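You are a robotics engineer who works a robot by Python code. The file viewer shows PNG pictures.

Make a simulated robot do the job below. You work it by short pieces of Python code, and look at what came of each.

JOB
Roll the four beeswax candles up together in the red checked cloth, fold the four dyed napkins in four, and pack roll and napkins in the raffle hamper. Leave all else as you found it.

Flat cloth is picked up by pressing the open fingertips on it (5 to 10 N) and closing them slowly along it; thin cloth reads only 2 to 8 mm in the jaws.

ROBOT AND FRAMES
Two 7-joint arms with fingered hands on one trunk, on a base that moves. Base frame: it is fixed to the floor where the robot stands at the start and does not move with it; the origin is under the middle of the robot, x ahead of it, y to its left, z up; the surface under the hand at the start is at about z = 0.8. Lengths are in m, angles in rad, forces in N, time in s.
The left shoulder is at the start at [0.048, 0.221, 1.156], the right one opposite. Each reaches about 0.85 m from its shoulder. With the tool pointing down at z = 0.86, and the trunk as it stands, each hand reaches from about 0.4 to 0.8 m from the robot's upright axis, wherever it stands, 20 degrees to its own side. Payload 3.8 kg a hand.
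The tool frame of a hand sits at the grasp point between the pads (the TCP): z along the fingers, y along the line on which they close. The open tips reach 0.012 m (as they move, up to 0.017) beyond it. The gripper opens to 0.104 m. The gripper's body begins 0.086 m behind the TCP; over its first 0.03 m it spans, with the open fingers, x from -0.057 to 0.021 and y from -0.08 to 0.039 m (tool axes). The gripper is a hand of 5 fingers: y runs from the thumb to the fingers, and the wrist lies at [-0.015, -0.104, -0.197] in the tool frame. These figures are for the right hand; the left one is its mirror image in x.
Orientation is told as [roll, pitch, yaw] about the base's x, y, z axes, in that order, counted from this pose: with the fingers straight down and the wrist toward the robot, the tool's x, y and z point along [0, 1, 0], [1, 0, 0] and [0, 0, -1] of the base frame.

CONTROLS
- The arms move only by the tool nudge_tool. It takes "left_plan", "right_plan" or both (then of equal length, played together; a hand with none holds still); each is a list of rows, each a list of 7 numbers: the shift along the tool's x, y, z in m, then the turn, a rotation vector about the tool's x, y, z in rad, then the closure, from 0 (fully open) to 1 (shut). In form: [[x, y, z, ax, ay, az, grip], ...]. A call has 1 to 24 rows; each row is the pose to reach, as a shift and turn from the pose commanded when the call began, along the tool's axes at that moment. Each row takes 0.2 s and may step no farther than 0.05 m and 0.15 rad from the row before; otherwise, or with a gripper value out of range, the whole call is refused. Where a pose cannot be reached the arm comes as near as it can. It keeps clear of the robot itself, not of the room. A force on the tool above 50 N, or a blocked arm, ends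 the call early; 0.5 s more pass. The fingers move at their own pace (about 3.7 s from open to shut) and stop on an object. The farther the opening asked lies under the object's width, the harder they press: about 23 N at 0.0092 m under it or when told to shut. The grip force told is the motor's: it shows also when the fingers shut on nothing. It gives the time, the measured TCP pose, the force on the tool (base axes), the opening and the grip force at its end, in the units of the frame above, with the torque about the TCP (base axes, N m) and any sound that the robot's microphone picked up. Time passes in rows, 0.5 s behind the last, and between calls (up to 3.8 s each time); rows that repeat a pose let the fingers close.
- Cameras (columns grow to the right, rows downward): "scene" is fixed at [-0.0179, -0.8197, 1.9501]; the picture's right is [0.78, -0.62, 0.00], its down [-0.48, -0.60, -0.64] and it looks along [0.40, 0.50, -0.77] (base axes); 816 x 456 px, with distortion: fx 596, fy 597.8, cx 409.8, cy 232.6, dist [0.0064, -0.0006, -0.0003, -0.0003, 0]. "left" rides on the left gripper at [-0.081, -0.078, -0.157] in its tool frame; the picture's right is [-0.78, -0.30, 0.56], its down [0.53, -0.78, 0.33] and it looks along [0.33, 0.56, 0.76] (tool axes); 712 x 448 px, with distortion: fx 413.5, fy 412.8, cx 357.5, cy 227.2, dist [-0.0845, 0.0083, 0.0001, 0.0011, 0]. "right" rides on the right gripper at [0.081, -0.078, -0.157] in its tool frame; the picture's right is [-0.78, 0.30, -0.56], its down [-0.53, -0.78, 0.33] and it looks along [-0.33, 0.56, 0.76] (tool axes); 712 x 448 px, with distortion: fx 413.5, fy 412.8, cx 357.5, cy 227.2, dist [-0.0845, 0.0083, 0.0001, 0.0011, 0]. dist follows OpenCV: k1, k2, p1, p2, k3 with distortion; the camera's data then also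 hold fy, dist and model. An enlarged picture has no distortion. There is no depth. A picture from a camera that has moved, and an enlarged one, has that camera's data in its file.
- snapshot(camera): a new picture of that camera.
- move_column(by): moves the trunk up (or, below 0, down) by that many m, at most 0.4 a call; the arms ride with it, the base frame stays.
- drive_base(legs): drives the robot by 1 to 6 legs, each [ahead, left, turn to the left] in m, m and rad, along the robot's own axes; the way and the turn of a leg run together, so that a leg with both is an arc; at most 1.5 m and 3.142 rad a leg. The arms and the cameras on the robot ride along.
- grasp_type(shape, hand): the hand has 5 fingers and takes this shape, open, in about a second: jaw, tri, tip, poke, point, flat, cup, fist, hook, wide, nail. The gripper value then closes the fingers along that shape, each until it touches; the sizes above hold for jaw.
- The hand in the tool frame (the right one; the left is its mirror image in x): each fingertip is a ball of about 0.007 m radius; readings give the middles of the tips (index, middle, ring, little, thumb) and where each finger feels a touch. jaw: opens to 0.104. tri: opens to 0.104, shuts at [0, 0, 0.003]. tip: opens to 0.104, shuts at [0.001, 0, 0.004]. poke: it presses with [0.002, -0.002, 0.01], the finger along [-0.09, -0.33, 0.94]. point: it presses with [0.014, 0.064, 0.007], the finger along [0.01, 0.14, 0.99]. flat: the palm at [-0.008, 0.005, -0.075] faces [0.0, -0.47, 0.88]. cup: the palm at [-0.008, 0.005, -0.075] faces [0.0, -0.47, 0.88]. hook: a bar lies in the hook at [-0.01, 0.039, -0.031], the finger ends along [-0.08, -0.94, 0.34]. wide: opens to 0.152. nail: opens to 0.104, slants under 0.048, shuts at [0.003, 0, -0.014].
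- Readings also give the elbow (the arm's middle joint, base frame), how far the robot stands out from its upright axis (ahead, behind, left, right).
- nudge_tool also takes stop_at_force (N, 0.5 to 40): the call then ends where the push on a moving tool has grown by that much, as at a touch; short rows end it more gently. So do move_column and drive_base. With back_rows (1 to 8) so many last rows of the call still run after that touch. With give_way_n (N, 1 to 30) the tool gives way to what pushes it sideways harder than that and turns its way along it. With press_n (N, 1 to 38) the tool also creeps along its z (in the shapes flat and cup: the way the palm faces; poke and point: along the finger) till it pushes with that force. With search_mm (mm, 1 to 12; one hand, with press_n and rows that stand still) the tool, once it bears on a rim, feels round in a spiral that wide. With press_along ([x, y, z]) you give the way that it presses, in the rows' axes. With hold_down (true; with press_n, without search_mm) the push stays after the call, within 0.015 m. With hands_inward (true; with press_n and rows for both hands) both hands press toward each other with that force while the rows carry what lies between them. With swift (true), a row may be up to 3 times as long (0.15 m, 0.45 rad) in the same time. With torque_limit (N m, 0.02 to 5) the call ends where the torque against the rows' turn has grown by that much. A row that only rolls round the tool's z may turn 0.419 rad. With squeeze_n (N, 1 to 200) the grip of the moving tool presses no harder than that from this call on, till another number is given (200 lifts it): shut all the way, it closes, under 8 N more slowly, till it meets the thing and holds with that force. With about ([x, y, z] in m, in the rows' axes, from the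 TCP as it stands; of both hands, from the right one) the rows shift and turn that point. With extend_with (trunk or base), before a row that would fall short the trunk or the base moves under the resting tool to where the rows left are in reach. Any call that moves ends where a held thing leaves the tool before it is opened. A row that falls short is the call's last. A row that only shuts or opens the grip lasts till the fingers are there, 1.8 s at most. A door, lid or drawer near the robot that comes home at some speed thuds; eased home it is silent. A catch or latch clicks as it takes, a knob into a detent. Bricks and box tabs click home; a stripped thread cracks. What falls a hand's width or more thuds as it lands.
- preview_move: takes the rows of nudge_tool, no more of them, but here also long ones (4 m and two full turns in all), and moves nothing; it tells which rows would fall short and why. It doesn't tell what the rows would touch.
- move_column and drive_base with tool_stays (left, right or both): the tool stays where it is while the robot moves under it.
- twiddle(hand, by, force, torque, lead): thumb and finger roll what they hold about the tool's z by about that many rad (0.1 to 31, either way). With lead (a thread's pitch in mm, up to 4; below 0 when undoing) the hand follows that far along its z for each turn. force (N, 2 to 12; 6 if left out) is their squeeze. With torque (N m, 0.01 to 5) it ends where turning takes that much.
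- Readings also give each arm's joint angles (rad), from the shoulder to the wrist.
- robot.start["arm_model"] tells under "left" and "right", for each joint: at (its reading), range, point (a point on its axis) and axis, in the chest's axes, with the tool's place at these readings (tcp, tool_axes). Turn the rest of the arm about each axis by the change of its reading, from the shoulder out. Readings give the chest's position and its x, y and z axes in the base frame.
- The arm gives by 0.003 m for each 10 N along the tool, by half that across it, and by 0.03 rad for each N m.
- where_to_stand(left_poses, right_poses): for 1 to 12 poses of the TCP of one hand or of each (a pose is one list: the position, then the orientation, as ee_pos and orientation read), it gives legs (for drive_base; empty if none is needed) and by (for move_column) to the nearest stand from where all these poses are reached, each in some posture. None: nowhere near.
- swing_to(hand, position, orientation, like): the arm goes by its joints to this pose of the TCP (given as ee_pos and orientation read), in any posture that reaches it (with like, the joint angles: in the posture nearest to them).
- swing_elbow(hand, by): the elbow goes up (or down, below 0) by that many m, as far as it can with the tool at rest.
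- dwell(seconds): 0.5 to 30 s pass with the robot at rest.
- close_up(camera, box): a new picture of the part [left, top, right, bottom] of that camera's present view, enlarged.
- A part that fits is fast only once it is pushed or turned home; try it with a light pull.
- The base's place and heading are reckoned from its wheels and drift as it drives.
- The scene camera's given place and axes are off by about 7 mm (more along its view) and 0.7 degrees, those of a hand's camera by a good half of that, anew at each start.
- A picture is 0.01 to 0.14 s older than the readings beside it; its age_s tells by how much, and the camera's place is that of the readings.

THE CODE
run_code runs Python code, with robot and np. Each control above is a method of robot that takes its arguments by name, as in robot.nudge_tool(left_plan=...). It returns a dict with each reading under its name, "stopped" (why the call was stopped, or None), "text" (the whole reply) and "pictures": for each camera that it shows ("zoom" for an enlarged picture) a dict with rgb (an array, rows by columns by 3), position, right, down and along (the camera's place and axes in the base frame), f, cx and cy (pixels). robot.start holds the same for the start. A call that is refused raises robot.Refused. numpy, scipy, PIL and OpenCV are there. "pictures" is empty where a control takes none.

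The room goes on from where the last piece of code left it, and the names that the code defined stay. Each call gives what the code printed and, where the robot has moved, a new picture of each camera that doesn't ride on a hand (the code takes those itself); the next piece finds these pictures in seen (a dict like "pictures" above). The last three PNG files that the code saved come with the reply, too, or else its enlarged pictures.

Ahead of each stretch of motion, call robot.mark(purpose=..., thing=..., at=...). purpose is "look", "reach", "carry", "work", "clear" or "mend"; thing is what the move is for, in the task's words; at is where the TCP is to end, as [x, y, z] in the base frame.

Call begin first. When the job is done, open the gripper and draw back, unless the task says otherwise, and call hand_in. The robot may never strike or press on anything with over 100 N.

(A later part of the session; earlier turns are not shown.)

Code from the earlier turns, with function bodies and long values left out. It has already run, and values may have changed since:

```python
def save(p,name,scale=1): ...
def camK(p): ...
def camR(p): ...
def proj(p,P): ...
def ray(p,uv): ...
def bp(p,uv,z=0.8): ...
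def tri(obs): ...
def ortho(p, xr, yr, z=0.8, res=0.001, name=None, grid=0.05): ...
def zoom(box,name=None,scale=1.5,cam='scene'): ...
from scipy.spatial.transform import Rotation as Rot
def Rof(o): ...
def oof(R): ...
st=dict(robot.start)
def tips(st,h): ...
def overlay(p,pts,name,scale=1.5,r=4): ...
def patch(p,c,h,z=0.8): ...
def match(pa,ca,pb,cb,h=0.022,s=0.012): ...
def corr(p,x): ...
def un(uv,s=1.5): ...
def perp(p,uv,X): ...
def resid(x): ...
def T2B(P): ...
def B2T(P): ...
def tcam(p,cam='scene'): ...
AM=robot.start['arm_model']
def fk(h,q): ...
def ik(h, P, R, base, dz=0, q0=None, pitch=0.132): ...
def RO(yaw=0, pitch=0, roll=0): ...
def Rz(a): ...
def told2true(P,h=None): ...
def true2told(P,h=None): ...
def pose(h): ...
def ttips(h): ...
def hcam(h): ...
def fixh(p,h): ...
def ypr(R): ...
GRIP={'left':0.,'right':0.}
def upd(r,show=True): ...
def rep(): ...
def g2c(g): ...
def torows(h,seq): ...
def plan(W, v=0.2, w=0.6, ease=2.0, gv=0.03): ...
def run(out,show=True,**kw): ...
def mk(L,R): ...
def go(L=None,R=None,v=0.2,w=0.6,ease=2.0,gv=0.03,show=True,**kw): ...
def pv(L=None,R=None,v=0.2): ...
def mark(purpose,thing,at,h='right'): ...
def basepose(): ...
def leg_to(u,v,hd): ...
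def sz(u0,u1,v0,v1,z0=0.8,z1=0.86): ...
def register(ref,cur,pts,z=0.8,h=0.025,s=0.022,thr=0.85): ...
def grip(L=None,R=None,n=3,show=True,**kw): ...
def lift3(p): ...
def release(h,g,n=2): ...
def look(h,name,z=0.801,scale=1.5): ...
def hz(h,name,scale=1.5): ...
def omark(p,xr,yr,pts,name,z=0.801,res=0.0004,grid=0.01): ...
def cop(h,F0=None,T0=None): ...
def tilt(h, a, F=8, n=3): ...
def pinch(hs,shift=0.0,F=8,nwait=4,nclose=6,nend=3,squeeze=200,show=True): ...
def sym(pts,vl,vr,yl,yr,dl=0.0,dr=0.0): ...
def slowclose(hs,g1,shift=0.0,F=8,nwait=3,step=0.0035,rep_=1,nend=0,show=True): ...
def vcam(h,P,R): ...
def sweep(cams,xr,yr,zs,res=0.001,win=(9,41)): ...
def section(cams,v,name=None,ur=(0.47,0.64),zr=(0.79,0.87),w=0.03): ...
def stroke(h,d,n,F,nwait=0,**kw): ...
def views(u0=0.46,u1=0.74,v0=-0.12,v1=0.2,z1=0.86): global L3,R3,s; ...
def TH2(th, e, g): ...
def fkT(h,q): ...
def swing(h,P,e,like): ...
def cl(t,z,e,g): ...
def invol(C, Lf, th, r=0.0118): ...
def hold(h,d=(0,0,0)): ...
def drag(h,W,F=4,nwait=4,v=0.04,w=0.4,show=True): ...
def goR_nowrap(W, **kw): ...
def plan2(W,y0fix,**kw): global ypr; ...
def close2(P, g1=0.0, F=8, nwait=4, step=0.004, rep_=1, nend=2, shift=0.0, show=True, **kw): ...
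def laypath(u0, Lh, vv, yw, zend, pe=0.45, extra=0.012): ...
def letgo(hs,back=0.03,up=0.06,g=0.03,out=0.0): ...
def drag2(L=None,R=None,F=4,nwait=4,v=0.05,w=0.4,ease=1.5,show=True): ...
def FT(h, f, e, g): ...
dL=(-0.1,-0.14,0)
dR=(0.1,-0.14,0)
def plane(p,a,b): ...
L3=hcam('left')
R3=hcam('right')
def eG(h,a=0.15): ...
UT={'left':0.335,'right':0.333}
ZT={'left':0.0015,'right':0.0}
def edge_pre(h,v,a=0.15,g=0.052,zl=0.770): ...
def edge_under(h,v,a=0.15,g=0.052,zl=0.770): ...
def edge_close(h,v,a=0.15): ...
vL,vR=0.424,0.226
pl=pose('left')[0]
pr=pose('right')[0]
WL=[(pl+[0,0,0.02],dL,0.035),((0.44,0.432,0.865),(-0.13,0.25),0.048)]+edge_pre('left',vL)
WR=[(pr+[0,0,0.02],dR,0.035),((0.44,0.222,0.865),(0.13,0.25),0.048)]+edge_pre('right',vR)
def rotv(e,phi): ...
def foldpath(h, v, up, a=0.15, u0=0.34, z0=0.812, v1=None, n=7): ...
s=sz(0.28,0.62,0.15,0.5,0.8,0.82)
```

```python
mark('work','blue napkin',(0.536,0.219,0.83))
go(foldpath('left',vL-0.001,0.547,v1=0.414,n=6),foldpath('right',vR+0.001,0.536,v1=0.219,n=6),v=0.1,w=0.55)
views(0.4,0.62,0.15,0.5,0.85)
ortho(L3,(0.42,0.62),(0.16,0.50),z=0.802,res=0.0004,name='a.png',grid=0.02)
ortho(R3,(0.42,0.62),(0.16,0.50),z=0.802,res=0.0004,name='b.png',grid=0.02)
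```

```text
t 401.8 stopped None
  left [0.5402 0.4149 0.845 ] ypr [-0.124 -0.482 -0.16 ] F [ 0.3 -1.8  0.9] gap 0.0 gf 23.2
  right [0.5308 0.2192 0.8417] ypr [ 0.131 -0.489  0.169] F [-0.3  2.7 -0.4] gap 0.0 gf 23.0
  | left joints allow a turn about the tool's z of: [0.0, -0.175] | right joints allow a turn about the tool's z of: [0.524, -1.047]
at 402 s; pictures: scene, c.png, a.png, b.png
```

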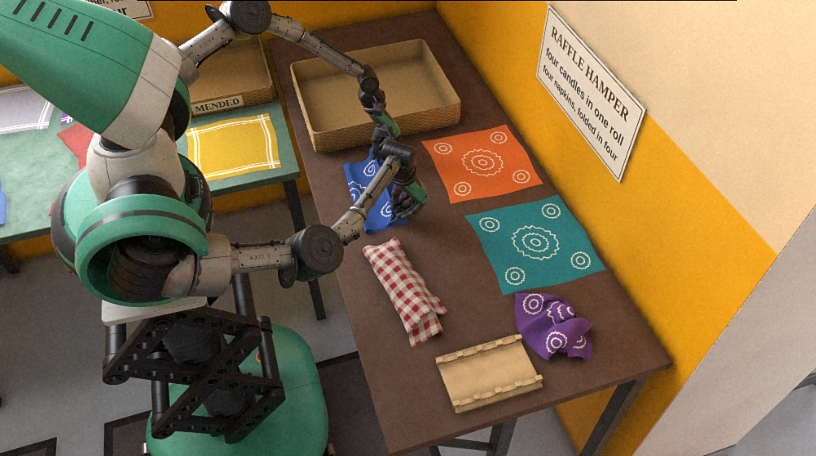

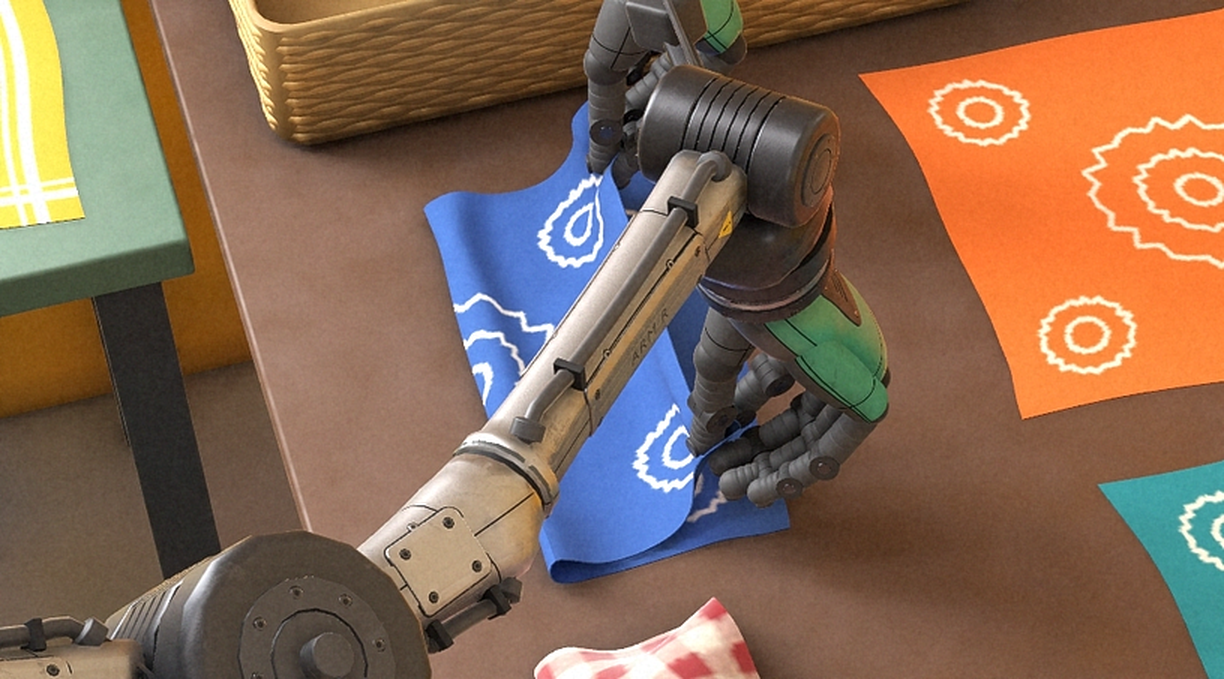

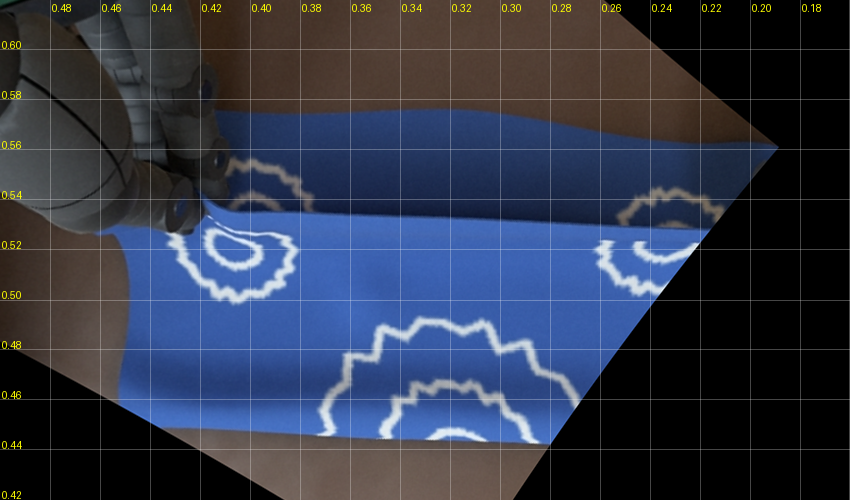

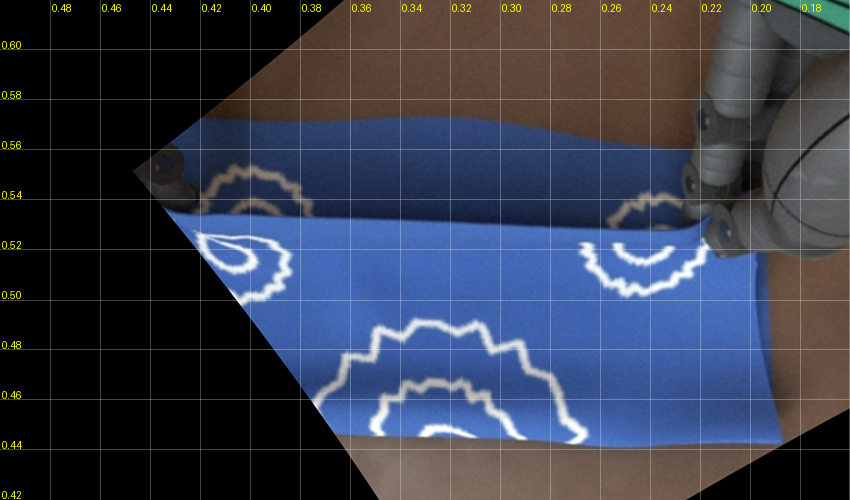

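```python
def foldrelease(up,v,a=0.15,zend=0.826,zup=0.875,g=0.026,outv=0.006):
    W={}
    for h in('left','right'):
        e=rotv(eG(h,a),-1.25);sg=1 if h=='left' else -1;z=zend+ZT[h]*2
        P=np.array([up[h],v[h],z]);W[h]=[(P,e,0.0),(P+[0.003,0,0.003],e,0.016),(P+[0.022,sg*outv,0.018],e,g),(np.r_[P[0]+0.025,P[1]+sg*outv*1.5,zup],rotv(eG(h,a),-1.1),g)]
    return W
W=foldrelease({'left':0.546,'right':0.535},{'left':0.4135,'right':0.2205})
pv(W['left'],W['right'])
go(W['left'],W['right'],v=[0.04,0.05,0.07,0.1],gv=0.026)
print(np.round(st['left_joint angles'],2),np.round(st['right_joint angles'],2))
views(0.4,0.62,0.15,0.5,0.85)
ortho(L3,(0.42,0.62),(0.16,0.50),z=0.803,res=0.0004,name='a.png',grid=0.02)
ortho(R3,(0.42,0.62),(0.16,0.50),z=0.803,res=0.0004,name='b.png',grid=0.02)
```

```text
8 rows; left hand would fall short: row 1, 2, 3, 4, 5, 6 (row 1: joint 1, 2 at its end (1 is at the shoulder); short by 0.018 m and 0.017 rad; another posture of the arm reaches the last pose; with extend_with the robot looks for a place from which the rows are in reach)
left fingertips at the last pose, as now bent (base frame): [[0.686, 0.193, 0.869], [0.691, 0.21, 0.867], [0.698, 0.225, 0.871], [0.71, 0.238, 0.879], [0.684, 0.201, 0.872]]
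right fingertips at the last pose, as now bent (base frame): [[0.604, 0.01, 0.866], [0.599, -0.005, 0.865], [0.591, -0.022, 0.867], [0.593, -0.039, 0.877], [0.595, 0.006, 0.87]]
t 402.4 stopped None
  left [0.5403 0.4151 0.845 ] ypr [-0.122 -0.482 -0.16 ] F [ 0.2 -2.   1. ] gap 0.0 gf 23.3
  right [0.5319 0.2192 0.8363] ypr [ 0.126 -0.492  0.161] F [-0.6  2.4 -0.2] gap 0.0 gf 23.5
  | left hand out of reach, approached as far as the arm can: row 1 (row 1: joint 1, 2 at its end (1 is at the shoulder); short by 0.006 m and 0.0 rad) | left joints allow a turn about the tool's z of: [0.0, -0.349] | right joints allow a turn about the tool's z of: [0.524, -0.873]
[-1.17  2.56  0.42  1.24  2.52 -0.67  0.01] [ 1.12 -0.09 -1.11  0.85  0.85 -1.35  0.78]
at 402 s; pictures: scene, c.png, a.png, b.png
```

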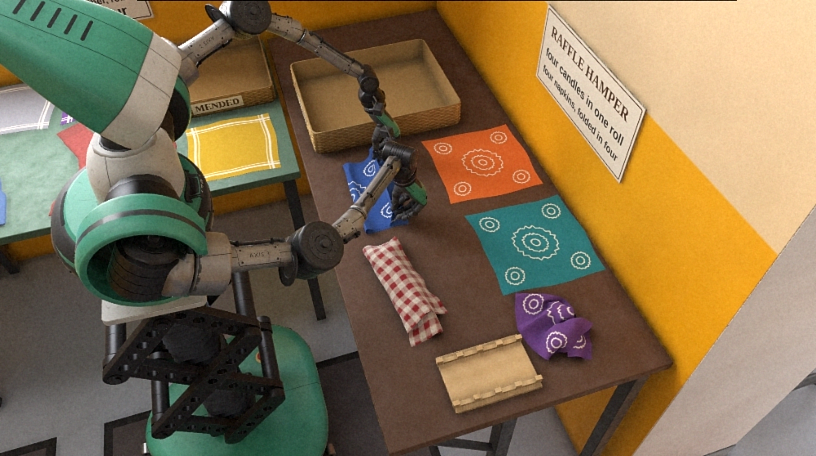

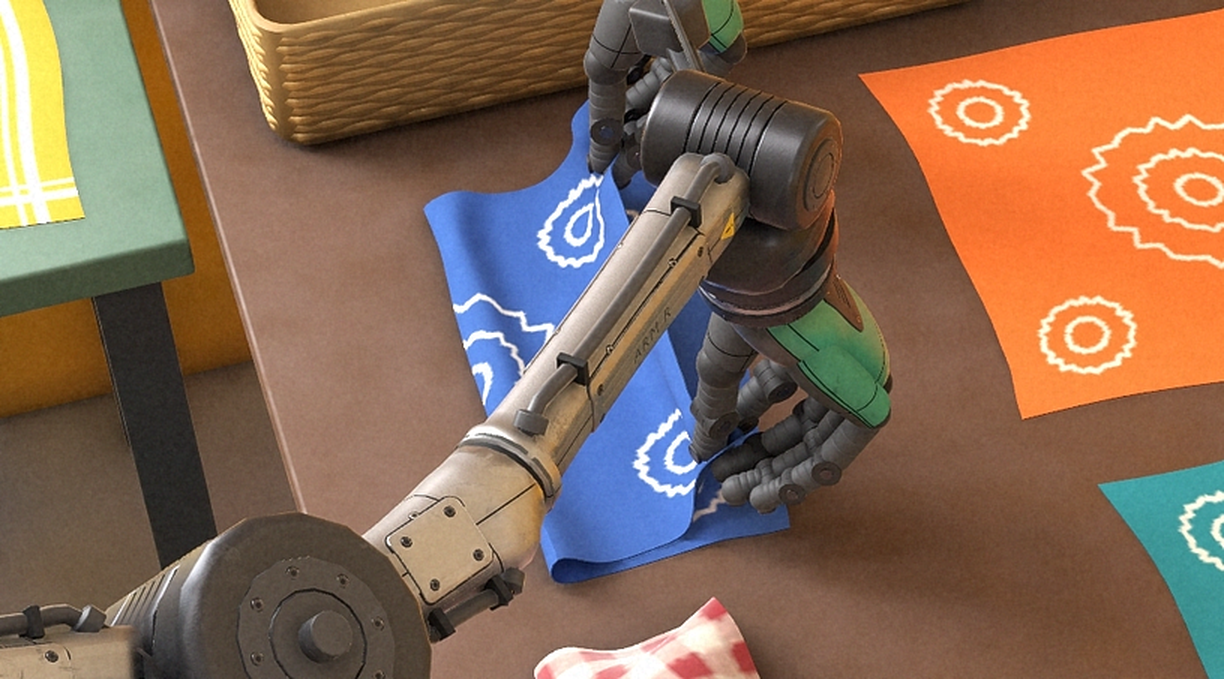

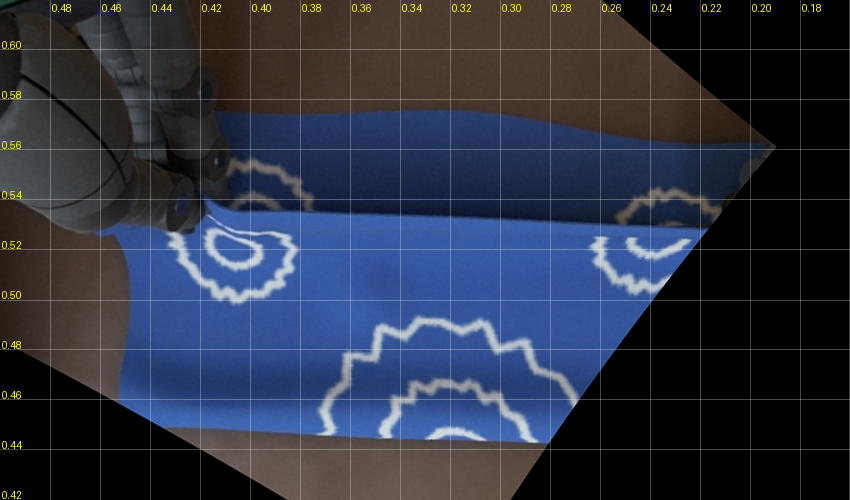

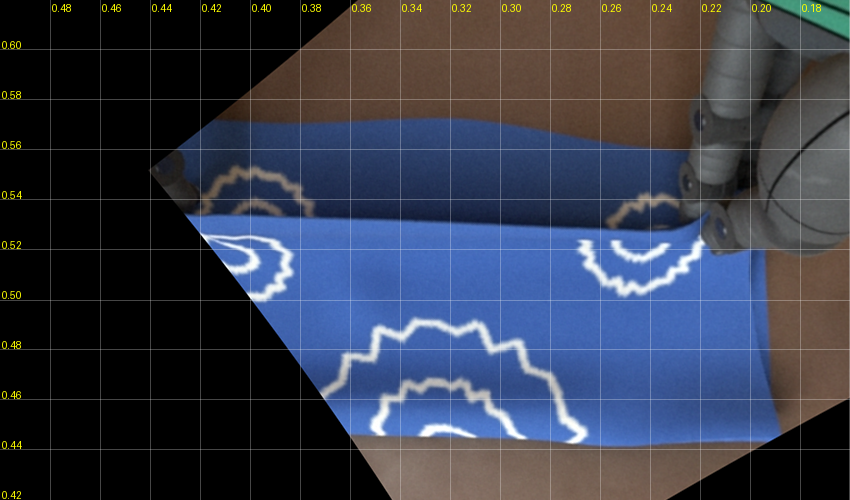

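```python
GRIP['left']=GRIP['right']=1.0
def run(out,show=True,**kw):
    N=len(next(iter(out.values())));nc=int(np.ceil(N/24));per=int(np.ceil(N/nc))
    for i in range(0,N,per):
        a={h+'_plan':torows(h,s[i:i+per]) for h,s in out.items()}
        old=dict(GRIP)
        r=robot.nudge_tool(**a,**kw)
        short='out of reach' in r['text'] and max(np.linalg.norm(told2true(r[h+'_ee_pos'],h)-s[i:i+per][-1][0]) for h,s in out.items())>0.008
        for h,s in out.items():
            GRIP[h]=s[i:i+per][-1][2]
            if short or r['stopped']: GRIP[h]=old[h] if r[h+'_gripper_force']>4 else g2c(r[h+'_finger_gap'])
        upd(r,(show and i+per>=N) or bool(r['stopped']) or short)
        if r['stopped'] or short: r['short']=True;break
    return r
pl,Rl=pose('left');e=tuple(ypr(Rl))
for d in([0.01,0.004,0.008],[0.02,0.006,0.02],[0.01,0.01,0.0],[0.0,0.0,-0.01]):
    print(d);pv(L=[(pl+d,e)])
print(st['trunk travel left (down, up)'],st['chest position'],st['left_elbow'])
```

```text
[0.01, 0.004, 0.008]
2 rows; every row is in reach
left fingertips at the last pose, as now bent (base frame): [[0.663, 0.196, 0.848], [0.668, 0.215, 0.846], [0.675, 0.23, 0.849], [0.688, 0.242, 0.857], [0.662, 0.205, 0.852]]
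[0.02, 0.006, 0.02]
2 rows; left hand would fall short: row 2 (row 2: joint 1, 2 at its end (1 is at the shoulder); short by 0.008 m and 0.0 rad; another posture of the arm reaches the last pose; with extend_with the robot looks for a place from which the rows are in reach)
left fingertips at the last pose, as now bent (base frame): [[0.673, 0.195, 0.86], [0.679, 0.213, 0.858], [0.685, 0.228, 0.861], [0.699, 0.24, 0.869], [0.672, 0.204, 0.864]]
[0.01, 0.01, 0.0]
2 rows; left hand would fall short: row 1, 2 (row 1: joint 1, 2 at its end (1 is at the shoulder); short by 0.004 m and 0.0 rad; another posture of the arm reaches the last pose; with extend_with the robot looks for a place from which the rows are in reach)
left fingertips at the last pose, as now bent (base frame): [[0.665, 0.202, 0.84], [0.67, 0.22, 0.838], [0.677, 0.235, 0.841], [0.69, 0.247, 0.849], [0.664, 0.211, 0.844]]
[0.0, 0.0, -0.01]
2 rows; left hand would fall short: row 2 (row 2: joint 1, 2 at its end (1 is at the shoulder); short by 0.007 m and 0.0 rad; another posture of the arm reaches the last pose; with extend_with the robot looks for a place from which the rows are in reach)
left fingertips at the last pose, as now bent (base frame): [[0.652, 0.196, 0.83], [0.658, 0.214, 0.828], [0.664, 0.229, 0.832], [0.678, 0.241, 0.839], [0.651, 0.205, 0.834]]
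[-0.284, 0.173] [0.0427, 0.1107, 1.2173] [0.4391, 0.3611, 1.263]
at 402 s; pictures: scene
```

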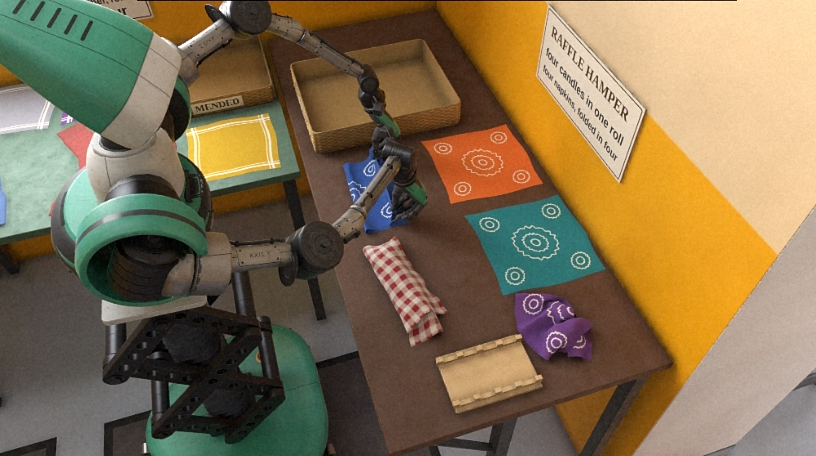

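```python
upd(robot.move_column(by=-0.012))
pl,Rl=pose('left');el_=tuple(ypr(Rl));pr,Rr=pose('right');er_=tuple(ypr(Rr))
WL=[(pl+[0.002,0,0.003],el_,0.016),(pl+[0.012,0.003,0.018],el_,0.026),(pl+[0.014,0.004,0.05],(el_[0],el_[1]+0.12,el_[2]),0.026)]
WR=[(pr+[0.004,0,0.004],er_,0.016),(pr+[0.022,-0.006,0.02],er_,0.026),(pr+[0.026,-0.009,0.055],(er_[0],er_[1]+0.12,er_[2]),0.026)]
pv(WL,WR)
mark('clear','blue napkin',WR[-1][0])
go(WL,WR,v=[0.05,0.07,0.1],gv=0.026)
views(0.4,0.62,0.15,0.5,0.85)
ortho(L3,(0.42,0.62),(0.16,0.50),z=0.803,res=0.0004,name='a.png',grid=0.02)
ortho(R3,(0.42,0.62),(0.16,0.50),z=0.803,res=0.0004,name='b.png',grid=0.02)
```

```text
t 403.3 stopped None
  left [0.5406 0.4148 0.8336] ypr [-0.122 -0.484 -0.16 ] F [ 0.2 -2.   0.8] gap 0.0 gf 23.6
  right [0.5317 0.2187 0.825 ] ypr [ 0.126 -0.492  0.163] F [-0.4  3.1 -0.4] gap 0.0 gf 23.1
7 rows; every row is in reach
left fingertips at the last pose, as now bent (base frame): [[0.667, 0.195, 0.878], [0.673, 0.213, 0.876], [0.68, 0.228, 0.879], [0.692, 0.241, 0.887], [0.666, 0.204, 0.881]]
right fingertips at the last pose, as now bent (base frame): [[0.601, 0.01, 0.872], [0.596, -0.005, 0.871], [0.588, -0.022, 0.872], [0.59, -0.039, 0.881], [0.593, 0.005, 0.875]]
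t 405.8 stopped None
  left [0.5548 0.4193 0.8833] ypr [-0.12  -0.365 -0.155] F [0.3 0.3 0.9] gap 0.0255 gf 0.0
  right [0.5575 0.2094 0.8796] ypr [ 0.126 -0.372  0.159] F [-0.4  0.1 -0.7] gap 0.0235 gf 0.0
  | left joints allow a turn about the tool's z of: [0.524, -0.873] | right joints allow a turn about the tool's z of: [0.698, -1.222]
at 406 s; pictures: scene, c.png, a.png, b.png
```

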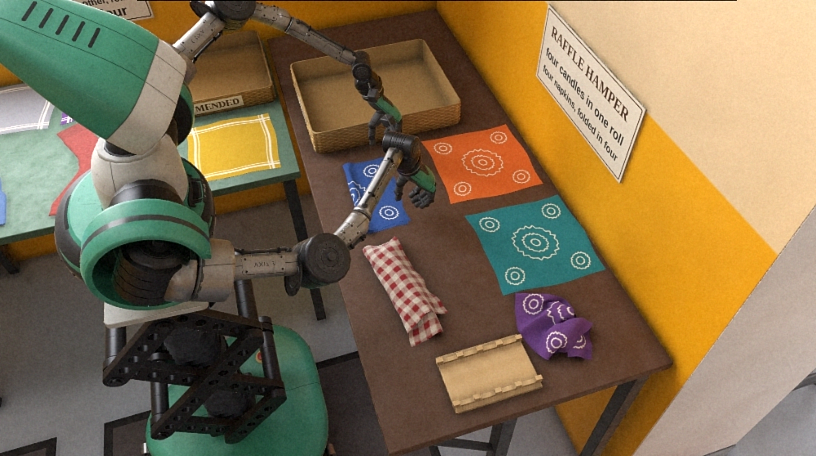

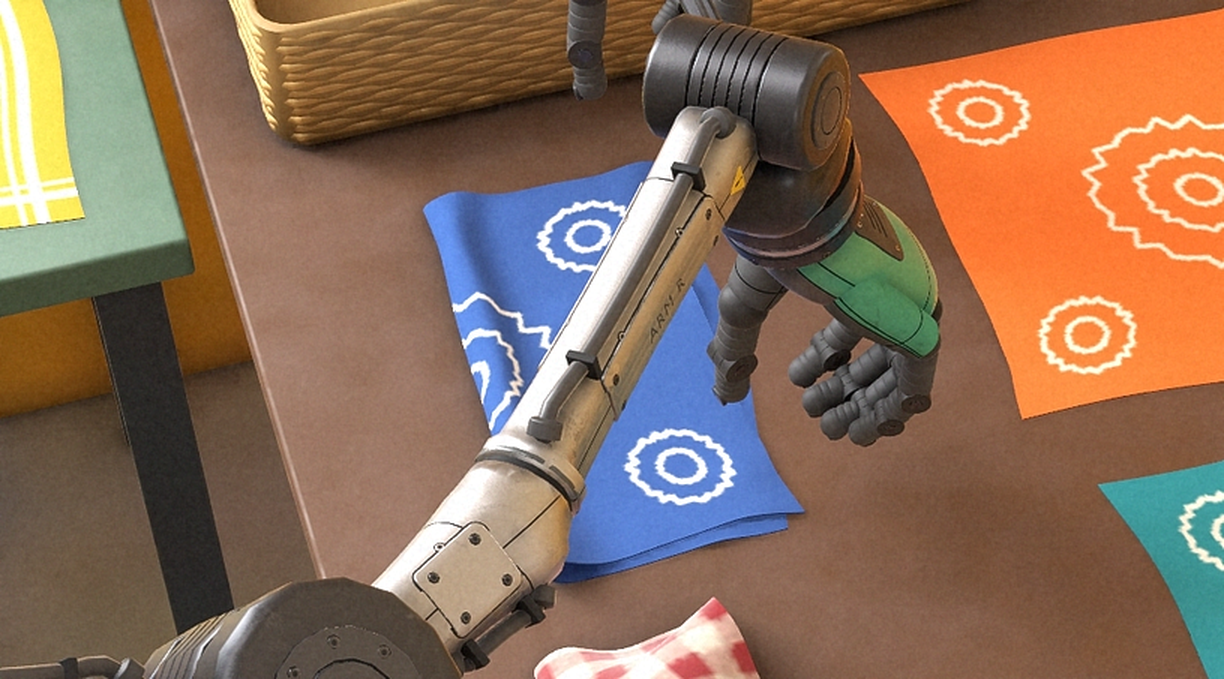

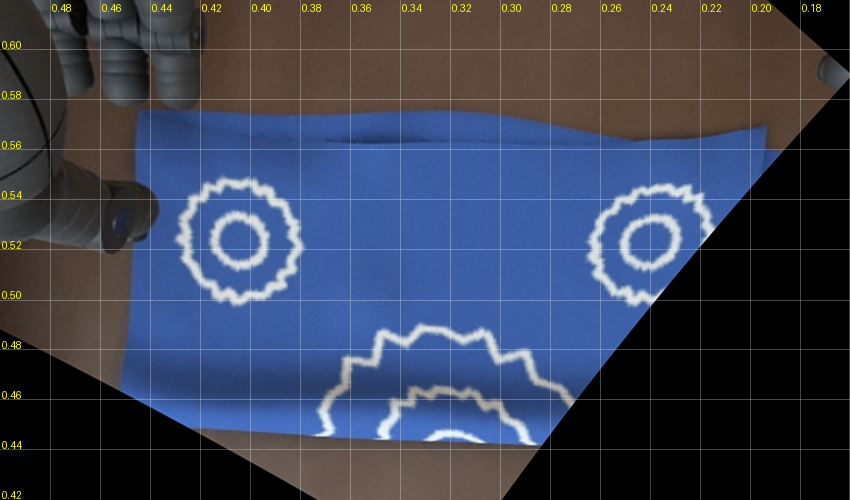

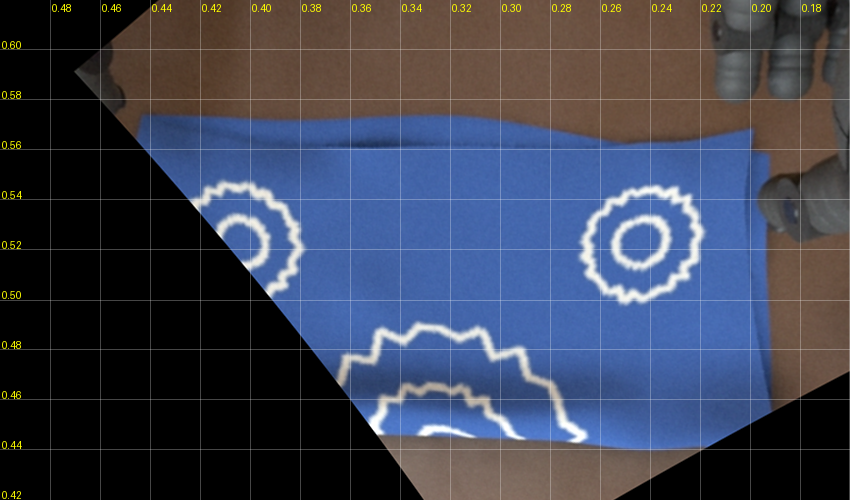

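```python
import inspect
rep()
```

```text
t 405.8 stopped None
  left [0.5548 0.4193 0.8833] ypr [-0.12  -0.365 -0.155] F [0.3 0.3 0.9] gap 0.0255 gf 0.0
  right [0.5575 0.2094 0.8796] ypr [ 0.126 -0.372  0.159] F [-0.4  0.1 -0.7] gap 0.0235 gf 0.0
  | left joints allow a turn about the tool's z of: [0.524, -0.873] | right joints allow a turn about the tool's z of: [0.698, -1.222]
at 406 s; pictures: none, as the robot has not moved
```

```python
S=tcam(robot.snapshot(camera='scene')['pictures']['scene']);save(S,'a.png',1.6)
s=sz(0.33,1.0,-0.36,0.5,0.8,0.82);ortho(s,(0.30,1.0),(-0.38,0.55),res=0.001,name='b.png')
R3=hcam('right');save(R3,'c.png',1.5)
print(st['left_joints'] if 'left_joints' in st else [k for k in st]);print(AM['left']['range'],AM['right']['range']);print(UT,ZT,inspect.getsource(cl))
```

```text
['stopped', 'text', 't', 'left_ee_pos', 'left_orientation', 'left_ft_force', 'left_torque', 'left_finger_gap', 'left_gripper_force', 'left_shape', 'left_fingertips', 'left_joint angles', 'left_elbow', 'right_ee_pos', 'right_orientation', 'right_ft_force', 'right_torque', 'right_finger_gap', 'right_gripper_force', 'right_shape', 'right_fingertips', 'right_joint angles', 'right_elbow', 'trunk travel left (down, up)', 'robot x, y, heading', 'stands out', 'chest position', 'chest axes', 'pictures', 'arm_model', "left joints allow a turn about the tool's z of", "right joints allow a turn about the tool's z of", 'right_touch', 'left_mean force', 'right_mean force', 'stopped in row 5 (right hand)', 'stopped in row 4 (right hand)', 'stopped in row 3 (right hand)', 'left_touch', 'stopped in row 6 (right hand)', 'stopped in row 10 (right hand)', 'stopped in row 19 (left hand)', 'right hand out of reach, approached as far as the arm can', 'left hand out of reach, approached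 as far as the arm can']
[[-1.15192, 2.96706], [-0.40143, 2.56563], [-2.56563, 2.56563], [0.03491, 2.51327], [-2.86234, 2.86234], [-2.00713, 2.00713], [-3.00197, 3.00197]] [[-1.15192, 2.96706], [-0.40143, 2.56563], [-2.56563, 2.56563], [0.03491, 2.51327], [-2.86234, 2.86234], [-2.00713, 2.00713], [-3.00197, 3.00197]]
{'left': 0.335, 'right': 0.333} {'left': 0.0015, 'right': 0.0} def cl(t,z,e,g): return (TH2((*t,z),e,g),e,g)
at 406 s; pictures: a.png, b.png, c.png
```

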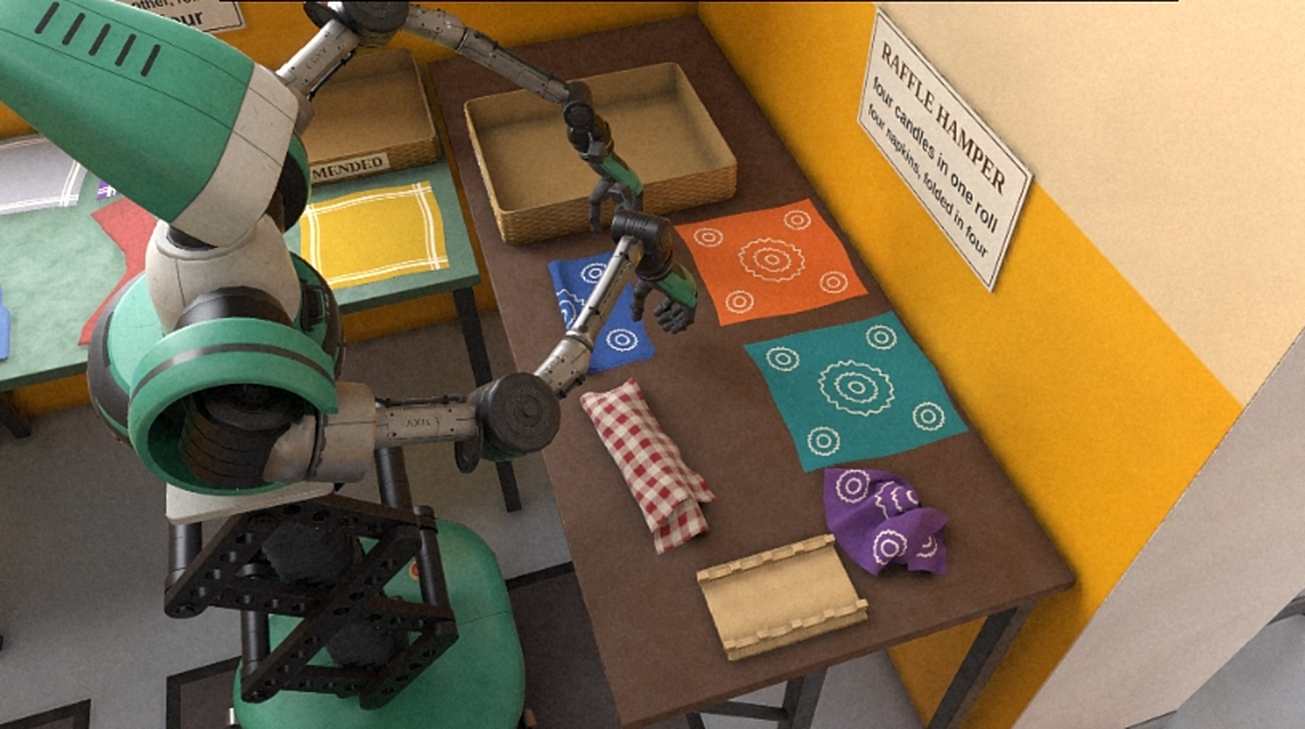

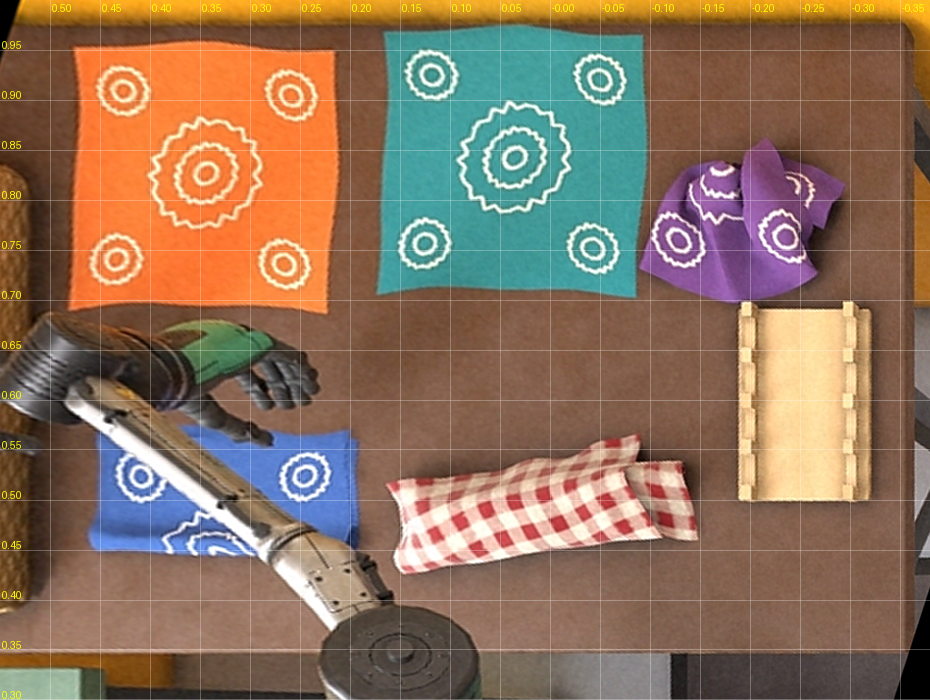

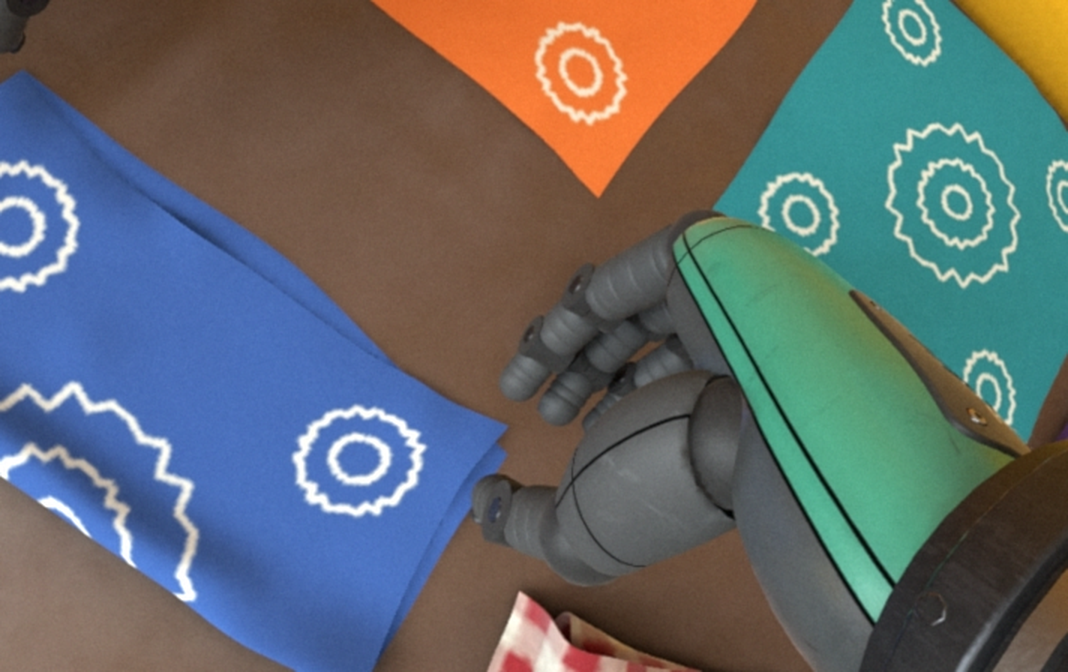

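```python
b=basepose();print(b)
def chain(h,W,base,q0=None,dz=0.038,show=True):
    q=q0;out=[]
    for P,e,g in W:
        q,ep,er,el=ik(h,P,RO(*np.r_[e,0,0][:3]),base,dz,q)
        out.append(q)
        if show: print(np.round(P,3),np.round(q,2),'err %.3f %.3f'%(ep,er),'elbow',np.round(el,2))
    return out
qL0=np.array([0.8,0.5,-1.0,1.6,0.4,-1.2,0.8])
for vv,a in((0.375,0.45),(0.345,0.45),(0.375,0.55)):
    print('left',vv,a)
    W=[(FT('left',(0.3635,vv-0.075,0.817),dL,0.03),dL,0.03)]+edge_pre('left',vv,a)[::2]+edge_close('left',vv,a)[-1:]+foldpath('left',vv,0.55,a)[::2]
    chain('left',W,b,qL0)
print('right')
W=edge_pre('right',0.285,0.45)[::2]+edge_close('right',0.285,0.45)[-1:]+foldpath('right',0.285,0.55,0.45)[::2]
chain('right',W,b,np.array(st['right_joint angles']));print(st['right_joint angles'],st['left_joint angles'])
```

```text
[0.0067 0.118  0.0008]
left 0.375 0.45
[0.342 0.299 0.824] [ 0.52  1.24 -1.01  2.45  0.44 -1.22  1.16] err 0.000 0.000 elbow [0.11 0.61 1.09]
[0.325 0.364 0.836] [ 0.13  1.67 -1.26  2.28 -1.62 -0.88  2.57] err 0.000 0.000 elbow [0.06 0.63 1.2 ]
[0.325 0.365 0.795] [ 0.11  1.5  -1.28  2.1  -1.75 -0.95  2.62] err 0.000 0.000 elbow [0.06 0.63 1.15]
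[0.338 0.373 0.815] [ 0.14  1.57 -1.26  2.14 -1.72 -0.92  2.66] err 0.000 0.000 elbow [0.06 0.63 1.17]
[0.362 0.376 0.848] [ 0.21  1.71 -1.18  2.27 -1.56 -0.73  2.69] err 0.000 0.000 elbow [0.06 0.63 1.21]
[0.445 0.376 0.916] [-0.28  2.08 -0.14  2.15 -0.89  0.08  2.97] err 0.000 0.000 elbow [0.14 0.6  1.31]
[0.524 0.376 0.866] [-1.01  2.39  0.45  1.42 -0.39  0.68  2.84] err 0.000 0.000 elbow [0.27 0.53 1.26]
[0.552 0.376 0.83 ] [-1.12  2.54  0.39  1.24 -0.15  0.69  2.7 ] err 0.008 0.036 elbow [0.3  0.5  1.24]
left 0.345 0.45
[0.342 0.269 0.824] [ 0.49  1.1  -1.    2.44  0.39 -1.34  1.14] err 0.000 0.000 elbow [0.12 0.59 1.05]
[0.325 0.334 0.836] [ 0.17  1.6  -1.28  2.33 -1.54 -0.85  2.43] err 0.000 0.000 elbow [0.06 0.63 1.18]
[0.325 0.335 0.795] [ 0.15  1.45 -1.32  2.14 -1.69 -0.93  2.51] err 0.000 0.000 elbow [0.06 0.63 1.13]
[0.338 0.343 0.815] [ 0.18  1.51 -1.29  2.18 -1.66 -0.9   2.53] err 0.000 0.000 elbow [0.06 0.63 1.15]
[0.362 0.346 0.848] [ 0.25  1.64 -1.21  2.31 -1.45 -0.71  2.53] err 0.000 0.000 elbow [0.07 0.63 1.19]
[0.445 0.346 0.916] [-0.38  2.22 -0.07  2.19 -0.77 -0.05  2.97] err 0.000 0.000 elbow [0.17 0.57 1.33]
[0.524 0.346 0.866] [-1.    2.45  0.44  1.46 -0.37  0.62  2.89] err 0.000 0.000 elbow [0.28 0.52 1.27]
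[0.552 0.346 0.83 ] [-1.12  2.54  0.45  1.3  -0.25  0.64  2.81] err 0.010 0.042 elbow [0.3  0.49 1.25]
left 0.375 0.55
[0.342 0.299 0.824] [ 0.52  1.24 -1.01  2.45  0.44 -1.22  1.16] err 0.000 0.000 elbow [0.11 0.61 1.09]
[0.324 0.362 0.836] [ 0.08  1.69 -1.18  2.25 -1.75 -0.82  2.69] err 0.000 0.000 elbow [0.07 0.63 1.2 ]
[0.323 0.363 0.795] [ 0.07  1.52 -1.21  2.07 -1.88 -0.89  2.74] err 0.000 0.000 elbow [0.06 0.63 1.15]
[0.338 0.373 0.815] [ 0.09  1.59 -1.18  2.1  -1.87 -0.87  2.79] err 0.000 0.000 elbow [0.06 0.63 1.17]
[0.362 0.376 0.848] [ 0.16  1.72 -1.1   2.21 -1.75 -0.69  2.88] err 0.000 0.000 elbow [0.07 0.63 1.21]
[0.445 0.376 0.916] [-0.21  1.76 -0.09  2.08 -1.1   0.34  2.97] err 0.000 0.000 elbow [0.1  0.63 1.23]
[0.524 0.376 0.866] [-1.12  2.31  0.6   1.35 -0.4   0.77  2.77] err 0.000 0.000 elbow [0.26 0.54 1.24]
[0.552 0.376 0.83 ] [-1.12  2.54  0.34  1.23  0.05  0.73  2.52] err 0.013 0.059 elbow [0.3  0.5  1.24]
right
[0.325 0.296 0.836] [ 0.76  0.18 -1.81  1.89 -0.76 -1.4   1.54] err 0.000 0.000 elbow [ 0.22 -0.13  0.95]
[0.325 0.295 0.795] [ 0.72  0.16 -1.88  1.74 -0.9  -1.36  1.7 ] err 0.000 0.000 elbow [ 0.21 -0.12  0.95]
[0.336 0.287 0.814] [ 0.76  0.2  -1.86  1.81 -0.87 -1.36  1.66] err 0.000 0.000 elbow [ 0.22 -0.13  0.95]
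[0.362 0.284 0.847] [ 0.83  0.24 -1.74  1.94 -0.64 -1.32  1.56] err 0.000 0.000 elbow [ 0.24 -0.15  0.97]
[0.445 0.284 0.915] [ 1.01  0.2  -1.25  1.83  0.41 -1.29  1.19] err 0.000 0.000 elbow [ 0.29 -0.13  1.01]
[0.524 0.284 0.865] [ 1.09 -0.06 -0.99  1.06  0.9  -1.26  0.74] err 0.000 0.000 elbow [ 0.3  -0.06  1.04]
[0.552 0.284 0.828] [ 1.15 -0.2  -0.95  0.67  0.96 -1.16  0.54] err 0.000 0.000 elbow [ 0.3  -0.02  1.06]
[1.133, -0.021, -1.023, 1.033, 0.744, -1.414, 0.801] [-1.025, 2.426, 0.48, 1.377, 2.299, -0.646, 0.134]
at 406 s; pictures: none, as the robot has not moved
```

```python
def dense(W,n=3):
    o=[]
    for (P,e,g),(P2,e2,g2) in zip(W,W[1:]):
        e=np.r_[e,0,0][:3];e2=np.r_[e2,0,0][:3]
        for k in range(n): o.append((np.array(P)+(np.array(P2)-P)*k/n,e+(e2-e)*k/n,g))
    return o+[W[-1]]
def score(h,W,base,q0,dz=0.038):
    q=q0;Q=[];E=0;el_=[]
    for P,e,g in dense(W,2):
        q,ep,er,el=ik(h,P,RO(*np.r_[e,0,0][:3]),base,dz,q);Q.append(q);E=max(E,ep+er*0.1);el_.append(el)
    Q=np.array(Q);rg=np.array(AM[h]['range']);m=np.minimum(Q-rg[:,0],rg[:,1]-Q).min(0)
    return 'err %.3f min|q6| %.2f margin %.2f(j%d) elbow z %.2f-%.2f qend %s'%(E,np.abs(Q[:,5]).min(),m.min(),m.argmin()+1,min(e[2] for e in el_),max(e[2] for e in el_),np.round(Q[-1],1))
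qR0=np.array(st['right_joint angles'])
print(st['stands out'],st['trunk travel left (down, up)'])
for base in((0.007,0.118,0),(-0.04,0.118,0),(0.0,0.118,0.35)):
  for vc in(0.32,0.27):
    for aL,aR in((0.45,0.45),(0.15,0.75),(-0.1,0.95)):
        W=[(FT('left',(0.3635,vc-0.03,0.817),dL,0.03),dL,0.03)]+edge_pre('left',vc+0.045,aL)[::2]+edge_close('left',vc+0.045,aL)[-1:]+foldpath('left',vc+0.045,0.55,aL)
        print(base,vc,aL,'L',score('left',W,base,qL0))
        W=edge_pre('right',vc-0.045,aR)[::2]+edge_close('right',vc-0.045,aR)[-1:]+foldpath('right',vc-0.045,0.55,aR)
        print('          R',score('right',W,base,qR0))
```

```text
[0.62, 0.34, 0.48, 0.36] [-0.272, 0.185]
(0.007, 0.118, 0) 0.32 0.45 L err 0.013 min|q6| 0.03 margin 0.03(j1) elbow z 1.08-1.32 qend [-1.1  2.5  0.4  1.3 -0.2  0.7  2.7]
          R err 0.000 min|q6| 1.13 margin 0.27(j2) elbow z 0.95-1.06 qend [ 1.2 -0.1 -1.1  0.7  1.1 -1.1  0.6]
(0.007, 0.118, 0) 0.32 0.15 L err 0.019 min|q6| 0.19 margin 0.03(j4) elbow z 1.08-1.38 qend [-1.1  2.5  0.6  1.4  2.2 -0.7  0.3]
          R err 0.000 min|q6| 0.78 margin 0.37(j2) elbow z 0.93-1.06 qend [ 1.2 -0.  -1.2  0.7  1.6 -0.9  0.2]
(0.007, 0.118, 0) 0.32 -0.1 L err 0.023 min|q6| 1.06 margin 0.03(j4) elbow z 1.04-1.13 qend [ 1.   0.6 -0.9  1.4  0.8 -1.6  0.5]
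          R err 0.000 min|q6| 0.19 margin 0.30(j2) elbow z 0.91-1.05 qend [ 1.1 -0.1 -1.   0.5  1.7 -1.  -0.1]
(0.007, 0.118, 0) 0.27 0.45 L err 0.018 min|q6| 0.06 margin 0.03(j1) elbow z 1.02-1.34 qend [-1.1  2.5  0.5  1.4 -0.4  0.6  2.9]
          R err 0.000 min|q6| 1.14 margin 0.35(j4) elbow z 0.95-1.06 qend [ 1.2  0.1 -1.2  0.9  1.2 -1.1  0.6]
(0.007, 0.118, 0) 0.27 0.15 L err 0.018 min|q6| 0.82 margin 0.03(j4) elbow z 1.02-1.14 qend [ 1.   0.6 -0.9  1.3  1.1 -1.4  0.5]
          R err 0.000 min|q6| 0.68 margin 0.35(j4) elbow z 0.95-1.09 qend [ 1.2  0.2 -1.3  0.9  1.7 -0.9  0.2]
(0.007, 0.118, 0) 0.27 -0.1 L err 0.022 min|q6| 1.21 margin 0.03(j4) elbow z 1.01-1.06 qend [ 0.9  0.5 -0.7  1.4  0.7 -1.7  0.5]
          R err 0.000 min|q6| 0.12 margin 0.39(j4) elbow z 0.92-1.03 qend [ 1.1  0.1 -1.   0.7  1.7 -1.  -0.1]
(-0.04, 0.118, 0) 0.32 0.45 L err 0.042 min|q6| 0.08 margin 0.03(j1) elbow z 1.06-1.31 qend [-1.1  2.5  0.4  1.2 -0.2  0.6  2.8]
          R err 0.013 min|q6| 1.01 margin 0.04(j2) elbow z 0.95-1.12 qend [ 1.3 -0.4 -1.   0.2  1.2 -1.   0.3]
(-0.04, 0.118, 0) 0.32 0.15 L err 0.000 min|q6| 0.67 margin 0.07(j4) elbow z 1.06-1.17 qend [ 1.2  0.6 -1.   1.   1.2 -1.4  0.2]
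          R err 0.015 min|q6| 0.63 margin 0.13(j2) elbow z 0.93-1.10 qend [ 1.3 -0.3 -1.1  0.2  1.7 -1.  -0.1]
(-0.04, 0.118, 0) 0.32 -0.1 L err 0.000 min|q6| 1.07 margin 0.06(j4) elbow z 1.06-1.12 qend [ 1.1  0.5 -1.   1.1  0.9 -1.5  0.4]
          R err 0.024 min|q6| 0.17 margin 0.16(j4) elbow z 0.91-1.09 qend [ 1.2 -0.2 -0.9  0.2  1.7 -1.  -0.3]
(-0.04, 0.118, 0) 0.27 0.45 L err 0.000 min|q6| 0.34 margin 0.08(j4) elbow z 1.02-1.16 qend [ 1.2  0.6 -1.1  0.9  1.6 -1.2  0. ]
          R err 0.000 min|q6| 1.09 margin 0.19(j2) elbow z 0.95-1.10 qend [ 1.3 -0.2 -1.1  0.3  1.3 -1.1  0.3]
(-0.04, 0.118, 0) 0.27 0.15 L err 0.000 min|q6| 0.86 margin 0.07(j4) elbow z 1.02-1.13 qend [ 1.2  0.5 -1.   1.   1.1 -1.4  0.4]
          R err 0.004 min|q6| 0.44 margin 0.16(j4) elbow z 0.92-1.10 qend [ 1.3 -0.2 -1.   0.2  1.7 -1.  -0.1]
(-0.04, 0.118, 0) 0.27 -0.1 L err 0.000 min|q6| 1.23 margin 0.07(j4) elbow z 1.02-1.07 qend [ 1.1  0.4 -0.9  1.1  0.8 -1.5  0.5]
          R err 0.014 min|q6| 0.12 margin 0.16(j4) elbow z 0.92-1.09 qend [ 1.2 -0.2 -1.   0.2  1.8 -1.1 -0.3]
(0.0, 0.118, 0.35) 0.32 0.45 L err 0.005 min|q6| 0.04 margin 0.03(j3) elbow z 1.00-1.29 qend [ 1.5 -0.1 -2.3  0.2 -0.4  1.2  2.7]
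          R err 0.000 min|q6| 1.14 margin 0.27(j4) elbow z 0.95-1.05 qend [ 1.   0.5 -1.   1.3  1.1 -1.1  0.9]
(0.0, 0.118, 0.35) 0.32 0.15 L err 0.000 min|q6| 0.55 margin 0.16(j4) elbow z 1.00-1.10 qend [ 1.4  0.1 -1.3  0.6  1.3 -1.3  0.1]
          R err 0.000 min|q6| 0.67 margin 0.24(j4) elbow z 0.97-1.11 qend [ 1.2  0.6 -1.3  1.3  1.7 -0.7  0.5]
(0.0, 0.118, 0.35) 0.32 -0.1 L err 0.000 min|q6| 0.90 margin 0.15(j4) elbow z 1.00-1.09 qend [ 1.3  0.  -1.1  0.7  0.8 -1.4  0.3]
          R err 0.000 min|q6| 0.38 margin 0.29(j4) elbow z 0.96-1.12 qend [ 1.1  0.6 -1.3  1.2  2.  -0.7  0.1]
(0.0, 0.118, 0.35) 0.27 0.45 L err 0.000 min|q6| 0.03 margin 0.18(j4) elbow z 0.98-1.11 qend [ 1.4 -0.1 -1.1  0.3  1.5 -1.3 -0.2]
          R err 0.000 min|q6| 1.04 margin 0.14(j4) elbow z 0.97-1.09 qend [ 1.1  0.7 -1.2  1.4  1.3 -1.   0.9]
(0.0, 0.118, 0.35) 0.27 0.15 L err 0.000 min|q6| 0.67 margin 0.17(j4) elbow z 0.98-1.10 qend [ 1.3  0.  -1.2  0.7  1.2 -1.3  0.2]
          R err 0.000 min|q6| 0.59 margin 0.14(j4) elbow z 0.98-1.13 qend [ 1.2  0.8 -1.4  1.4  1.8 -0.7  0.5]
(0.0, 0.118, 0.35) 0.27 -0.1 L err 0.000 min|q6| 1.03 margin 0.17(j4) elbow z 0.98-1.08 qend [ 1.3 -0.1 -1.1  0.7  0.8 -1.4  0.4]
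          R err 0.000 min|q6| 0.17 margin 0.21(j4) elbow z 0.99-1.18 qend [ 1.2  0.8 -1.5  1.3  2.2 -0.6 -0. ]
at 406 s; pictures: none, as the robot has not moved
```

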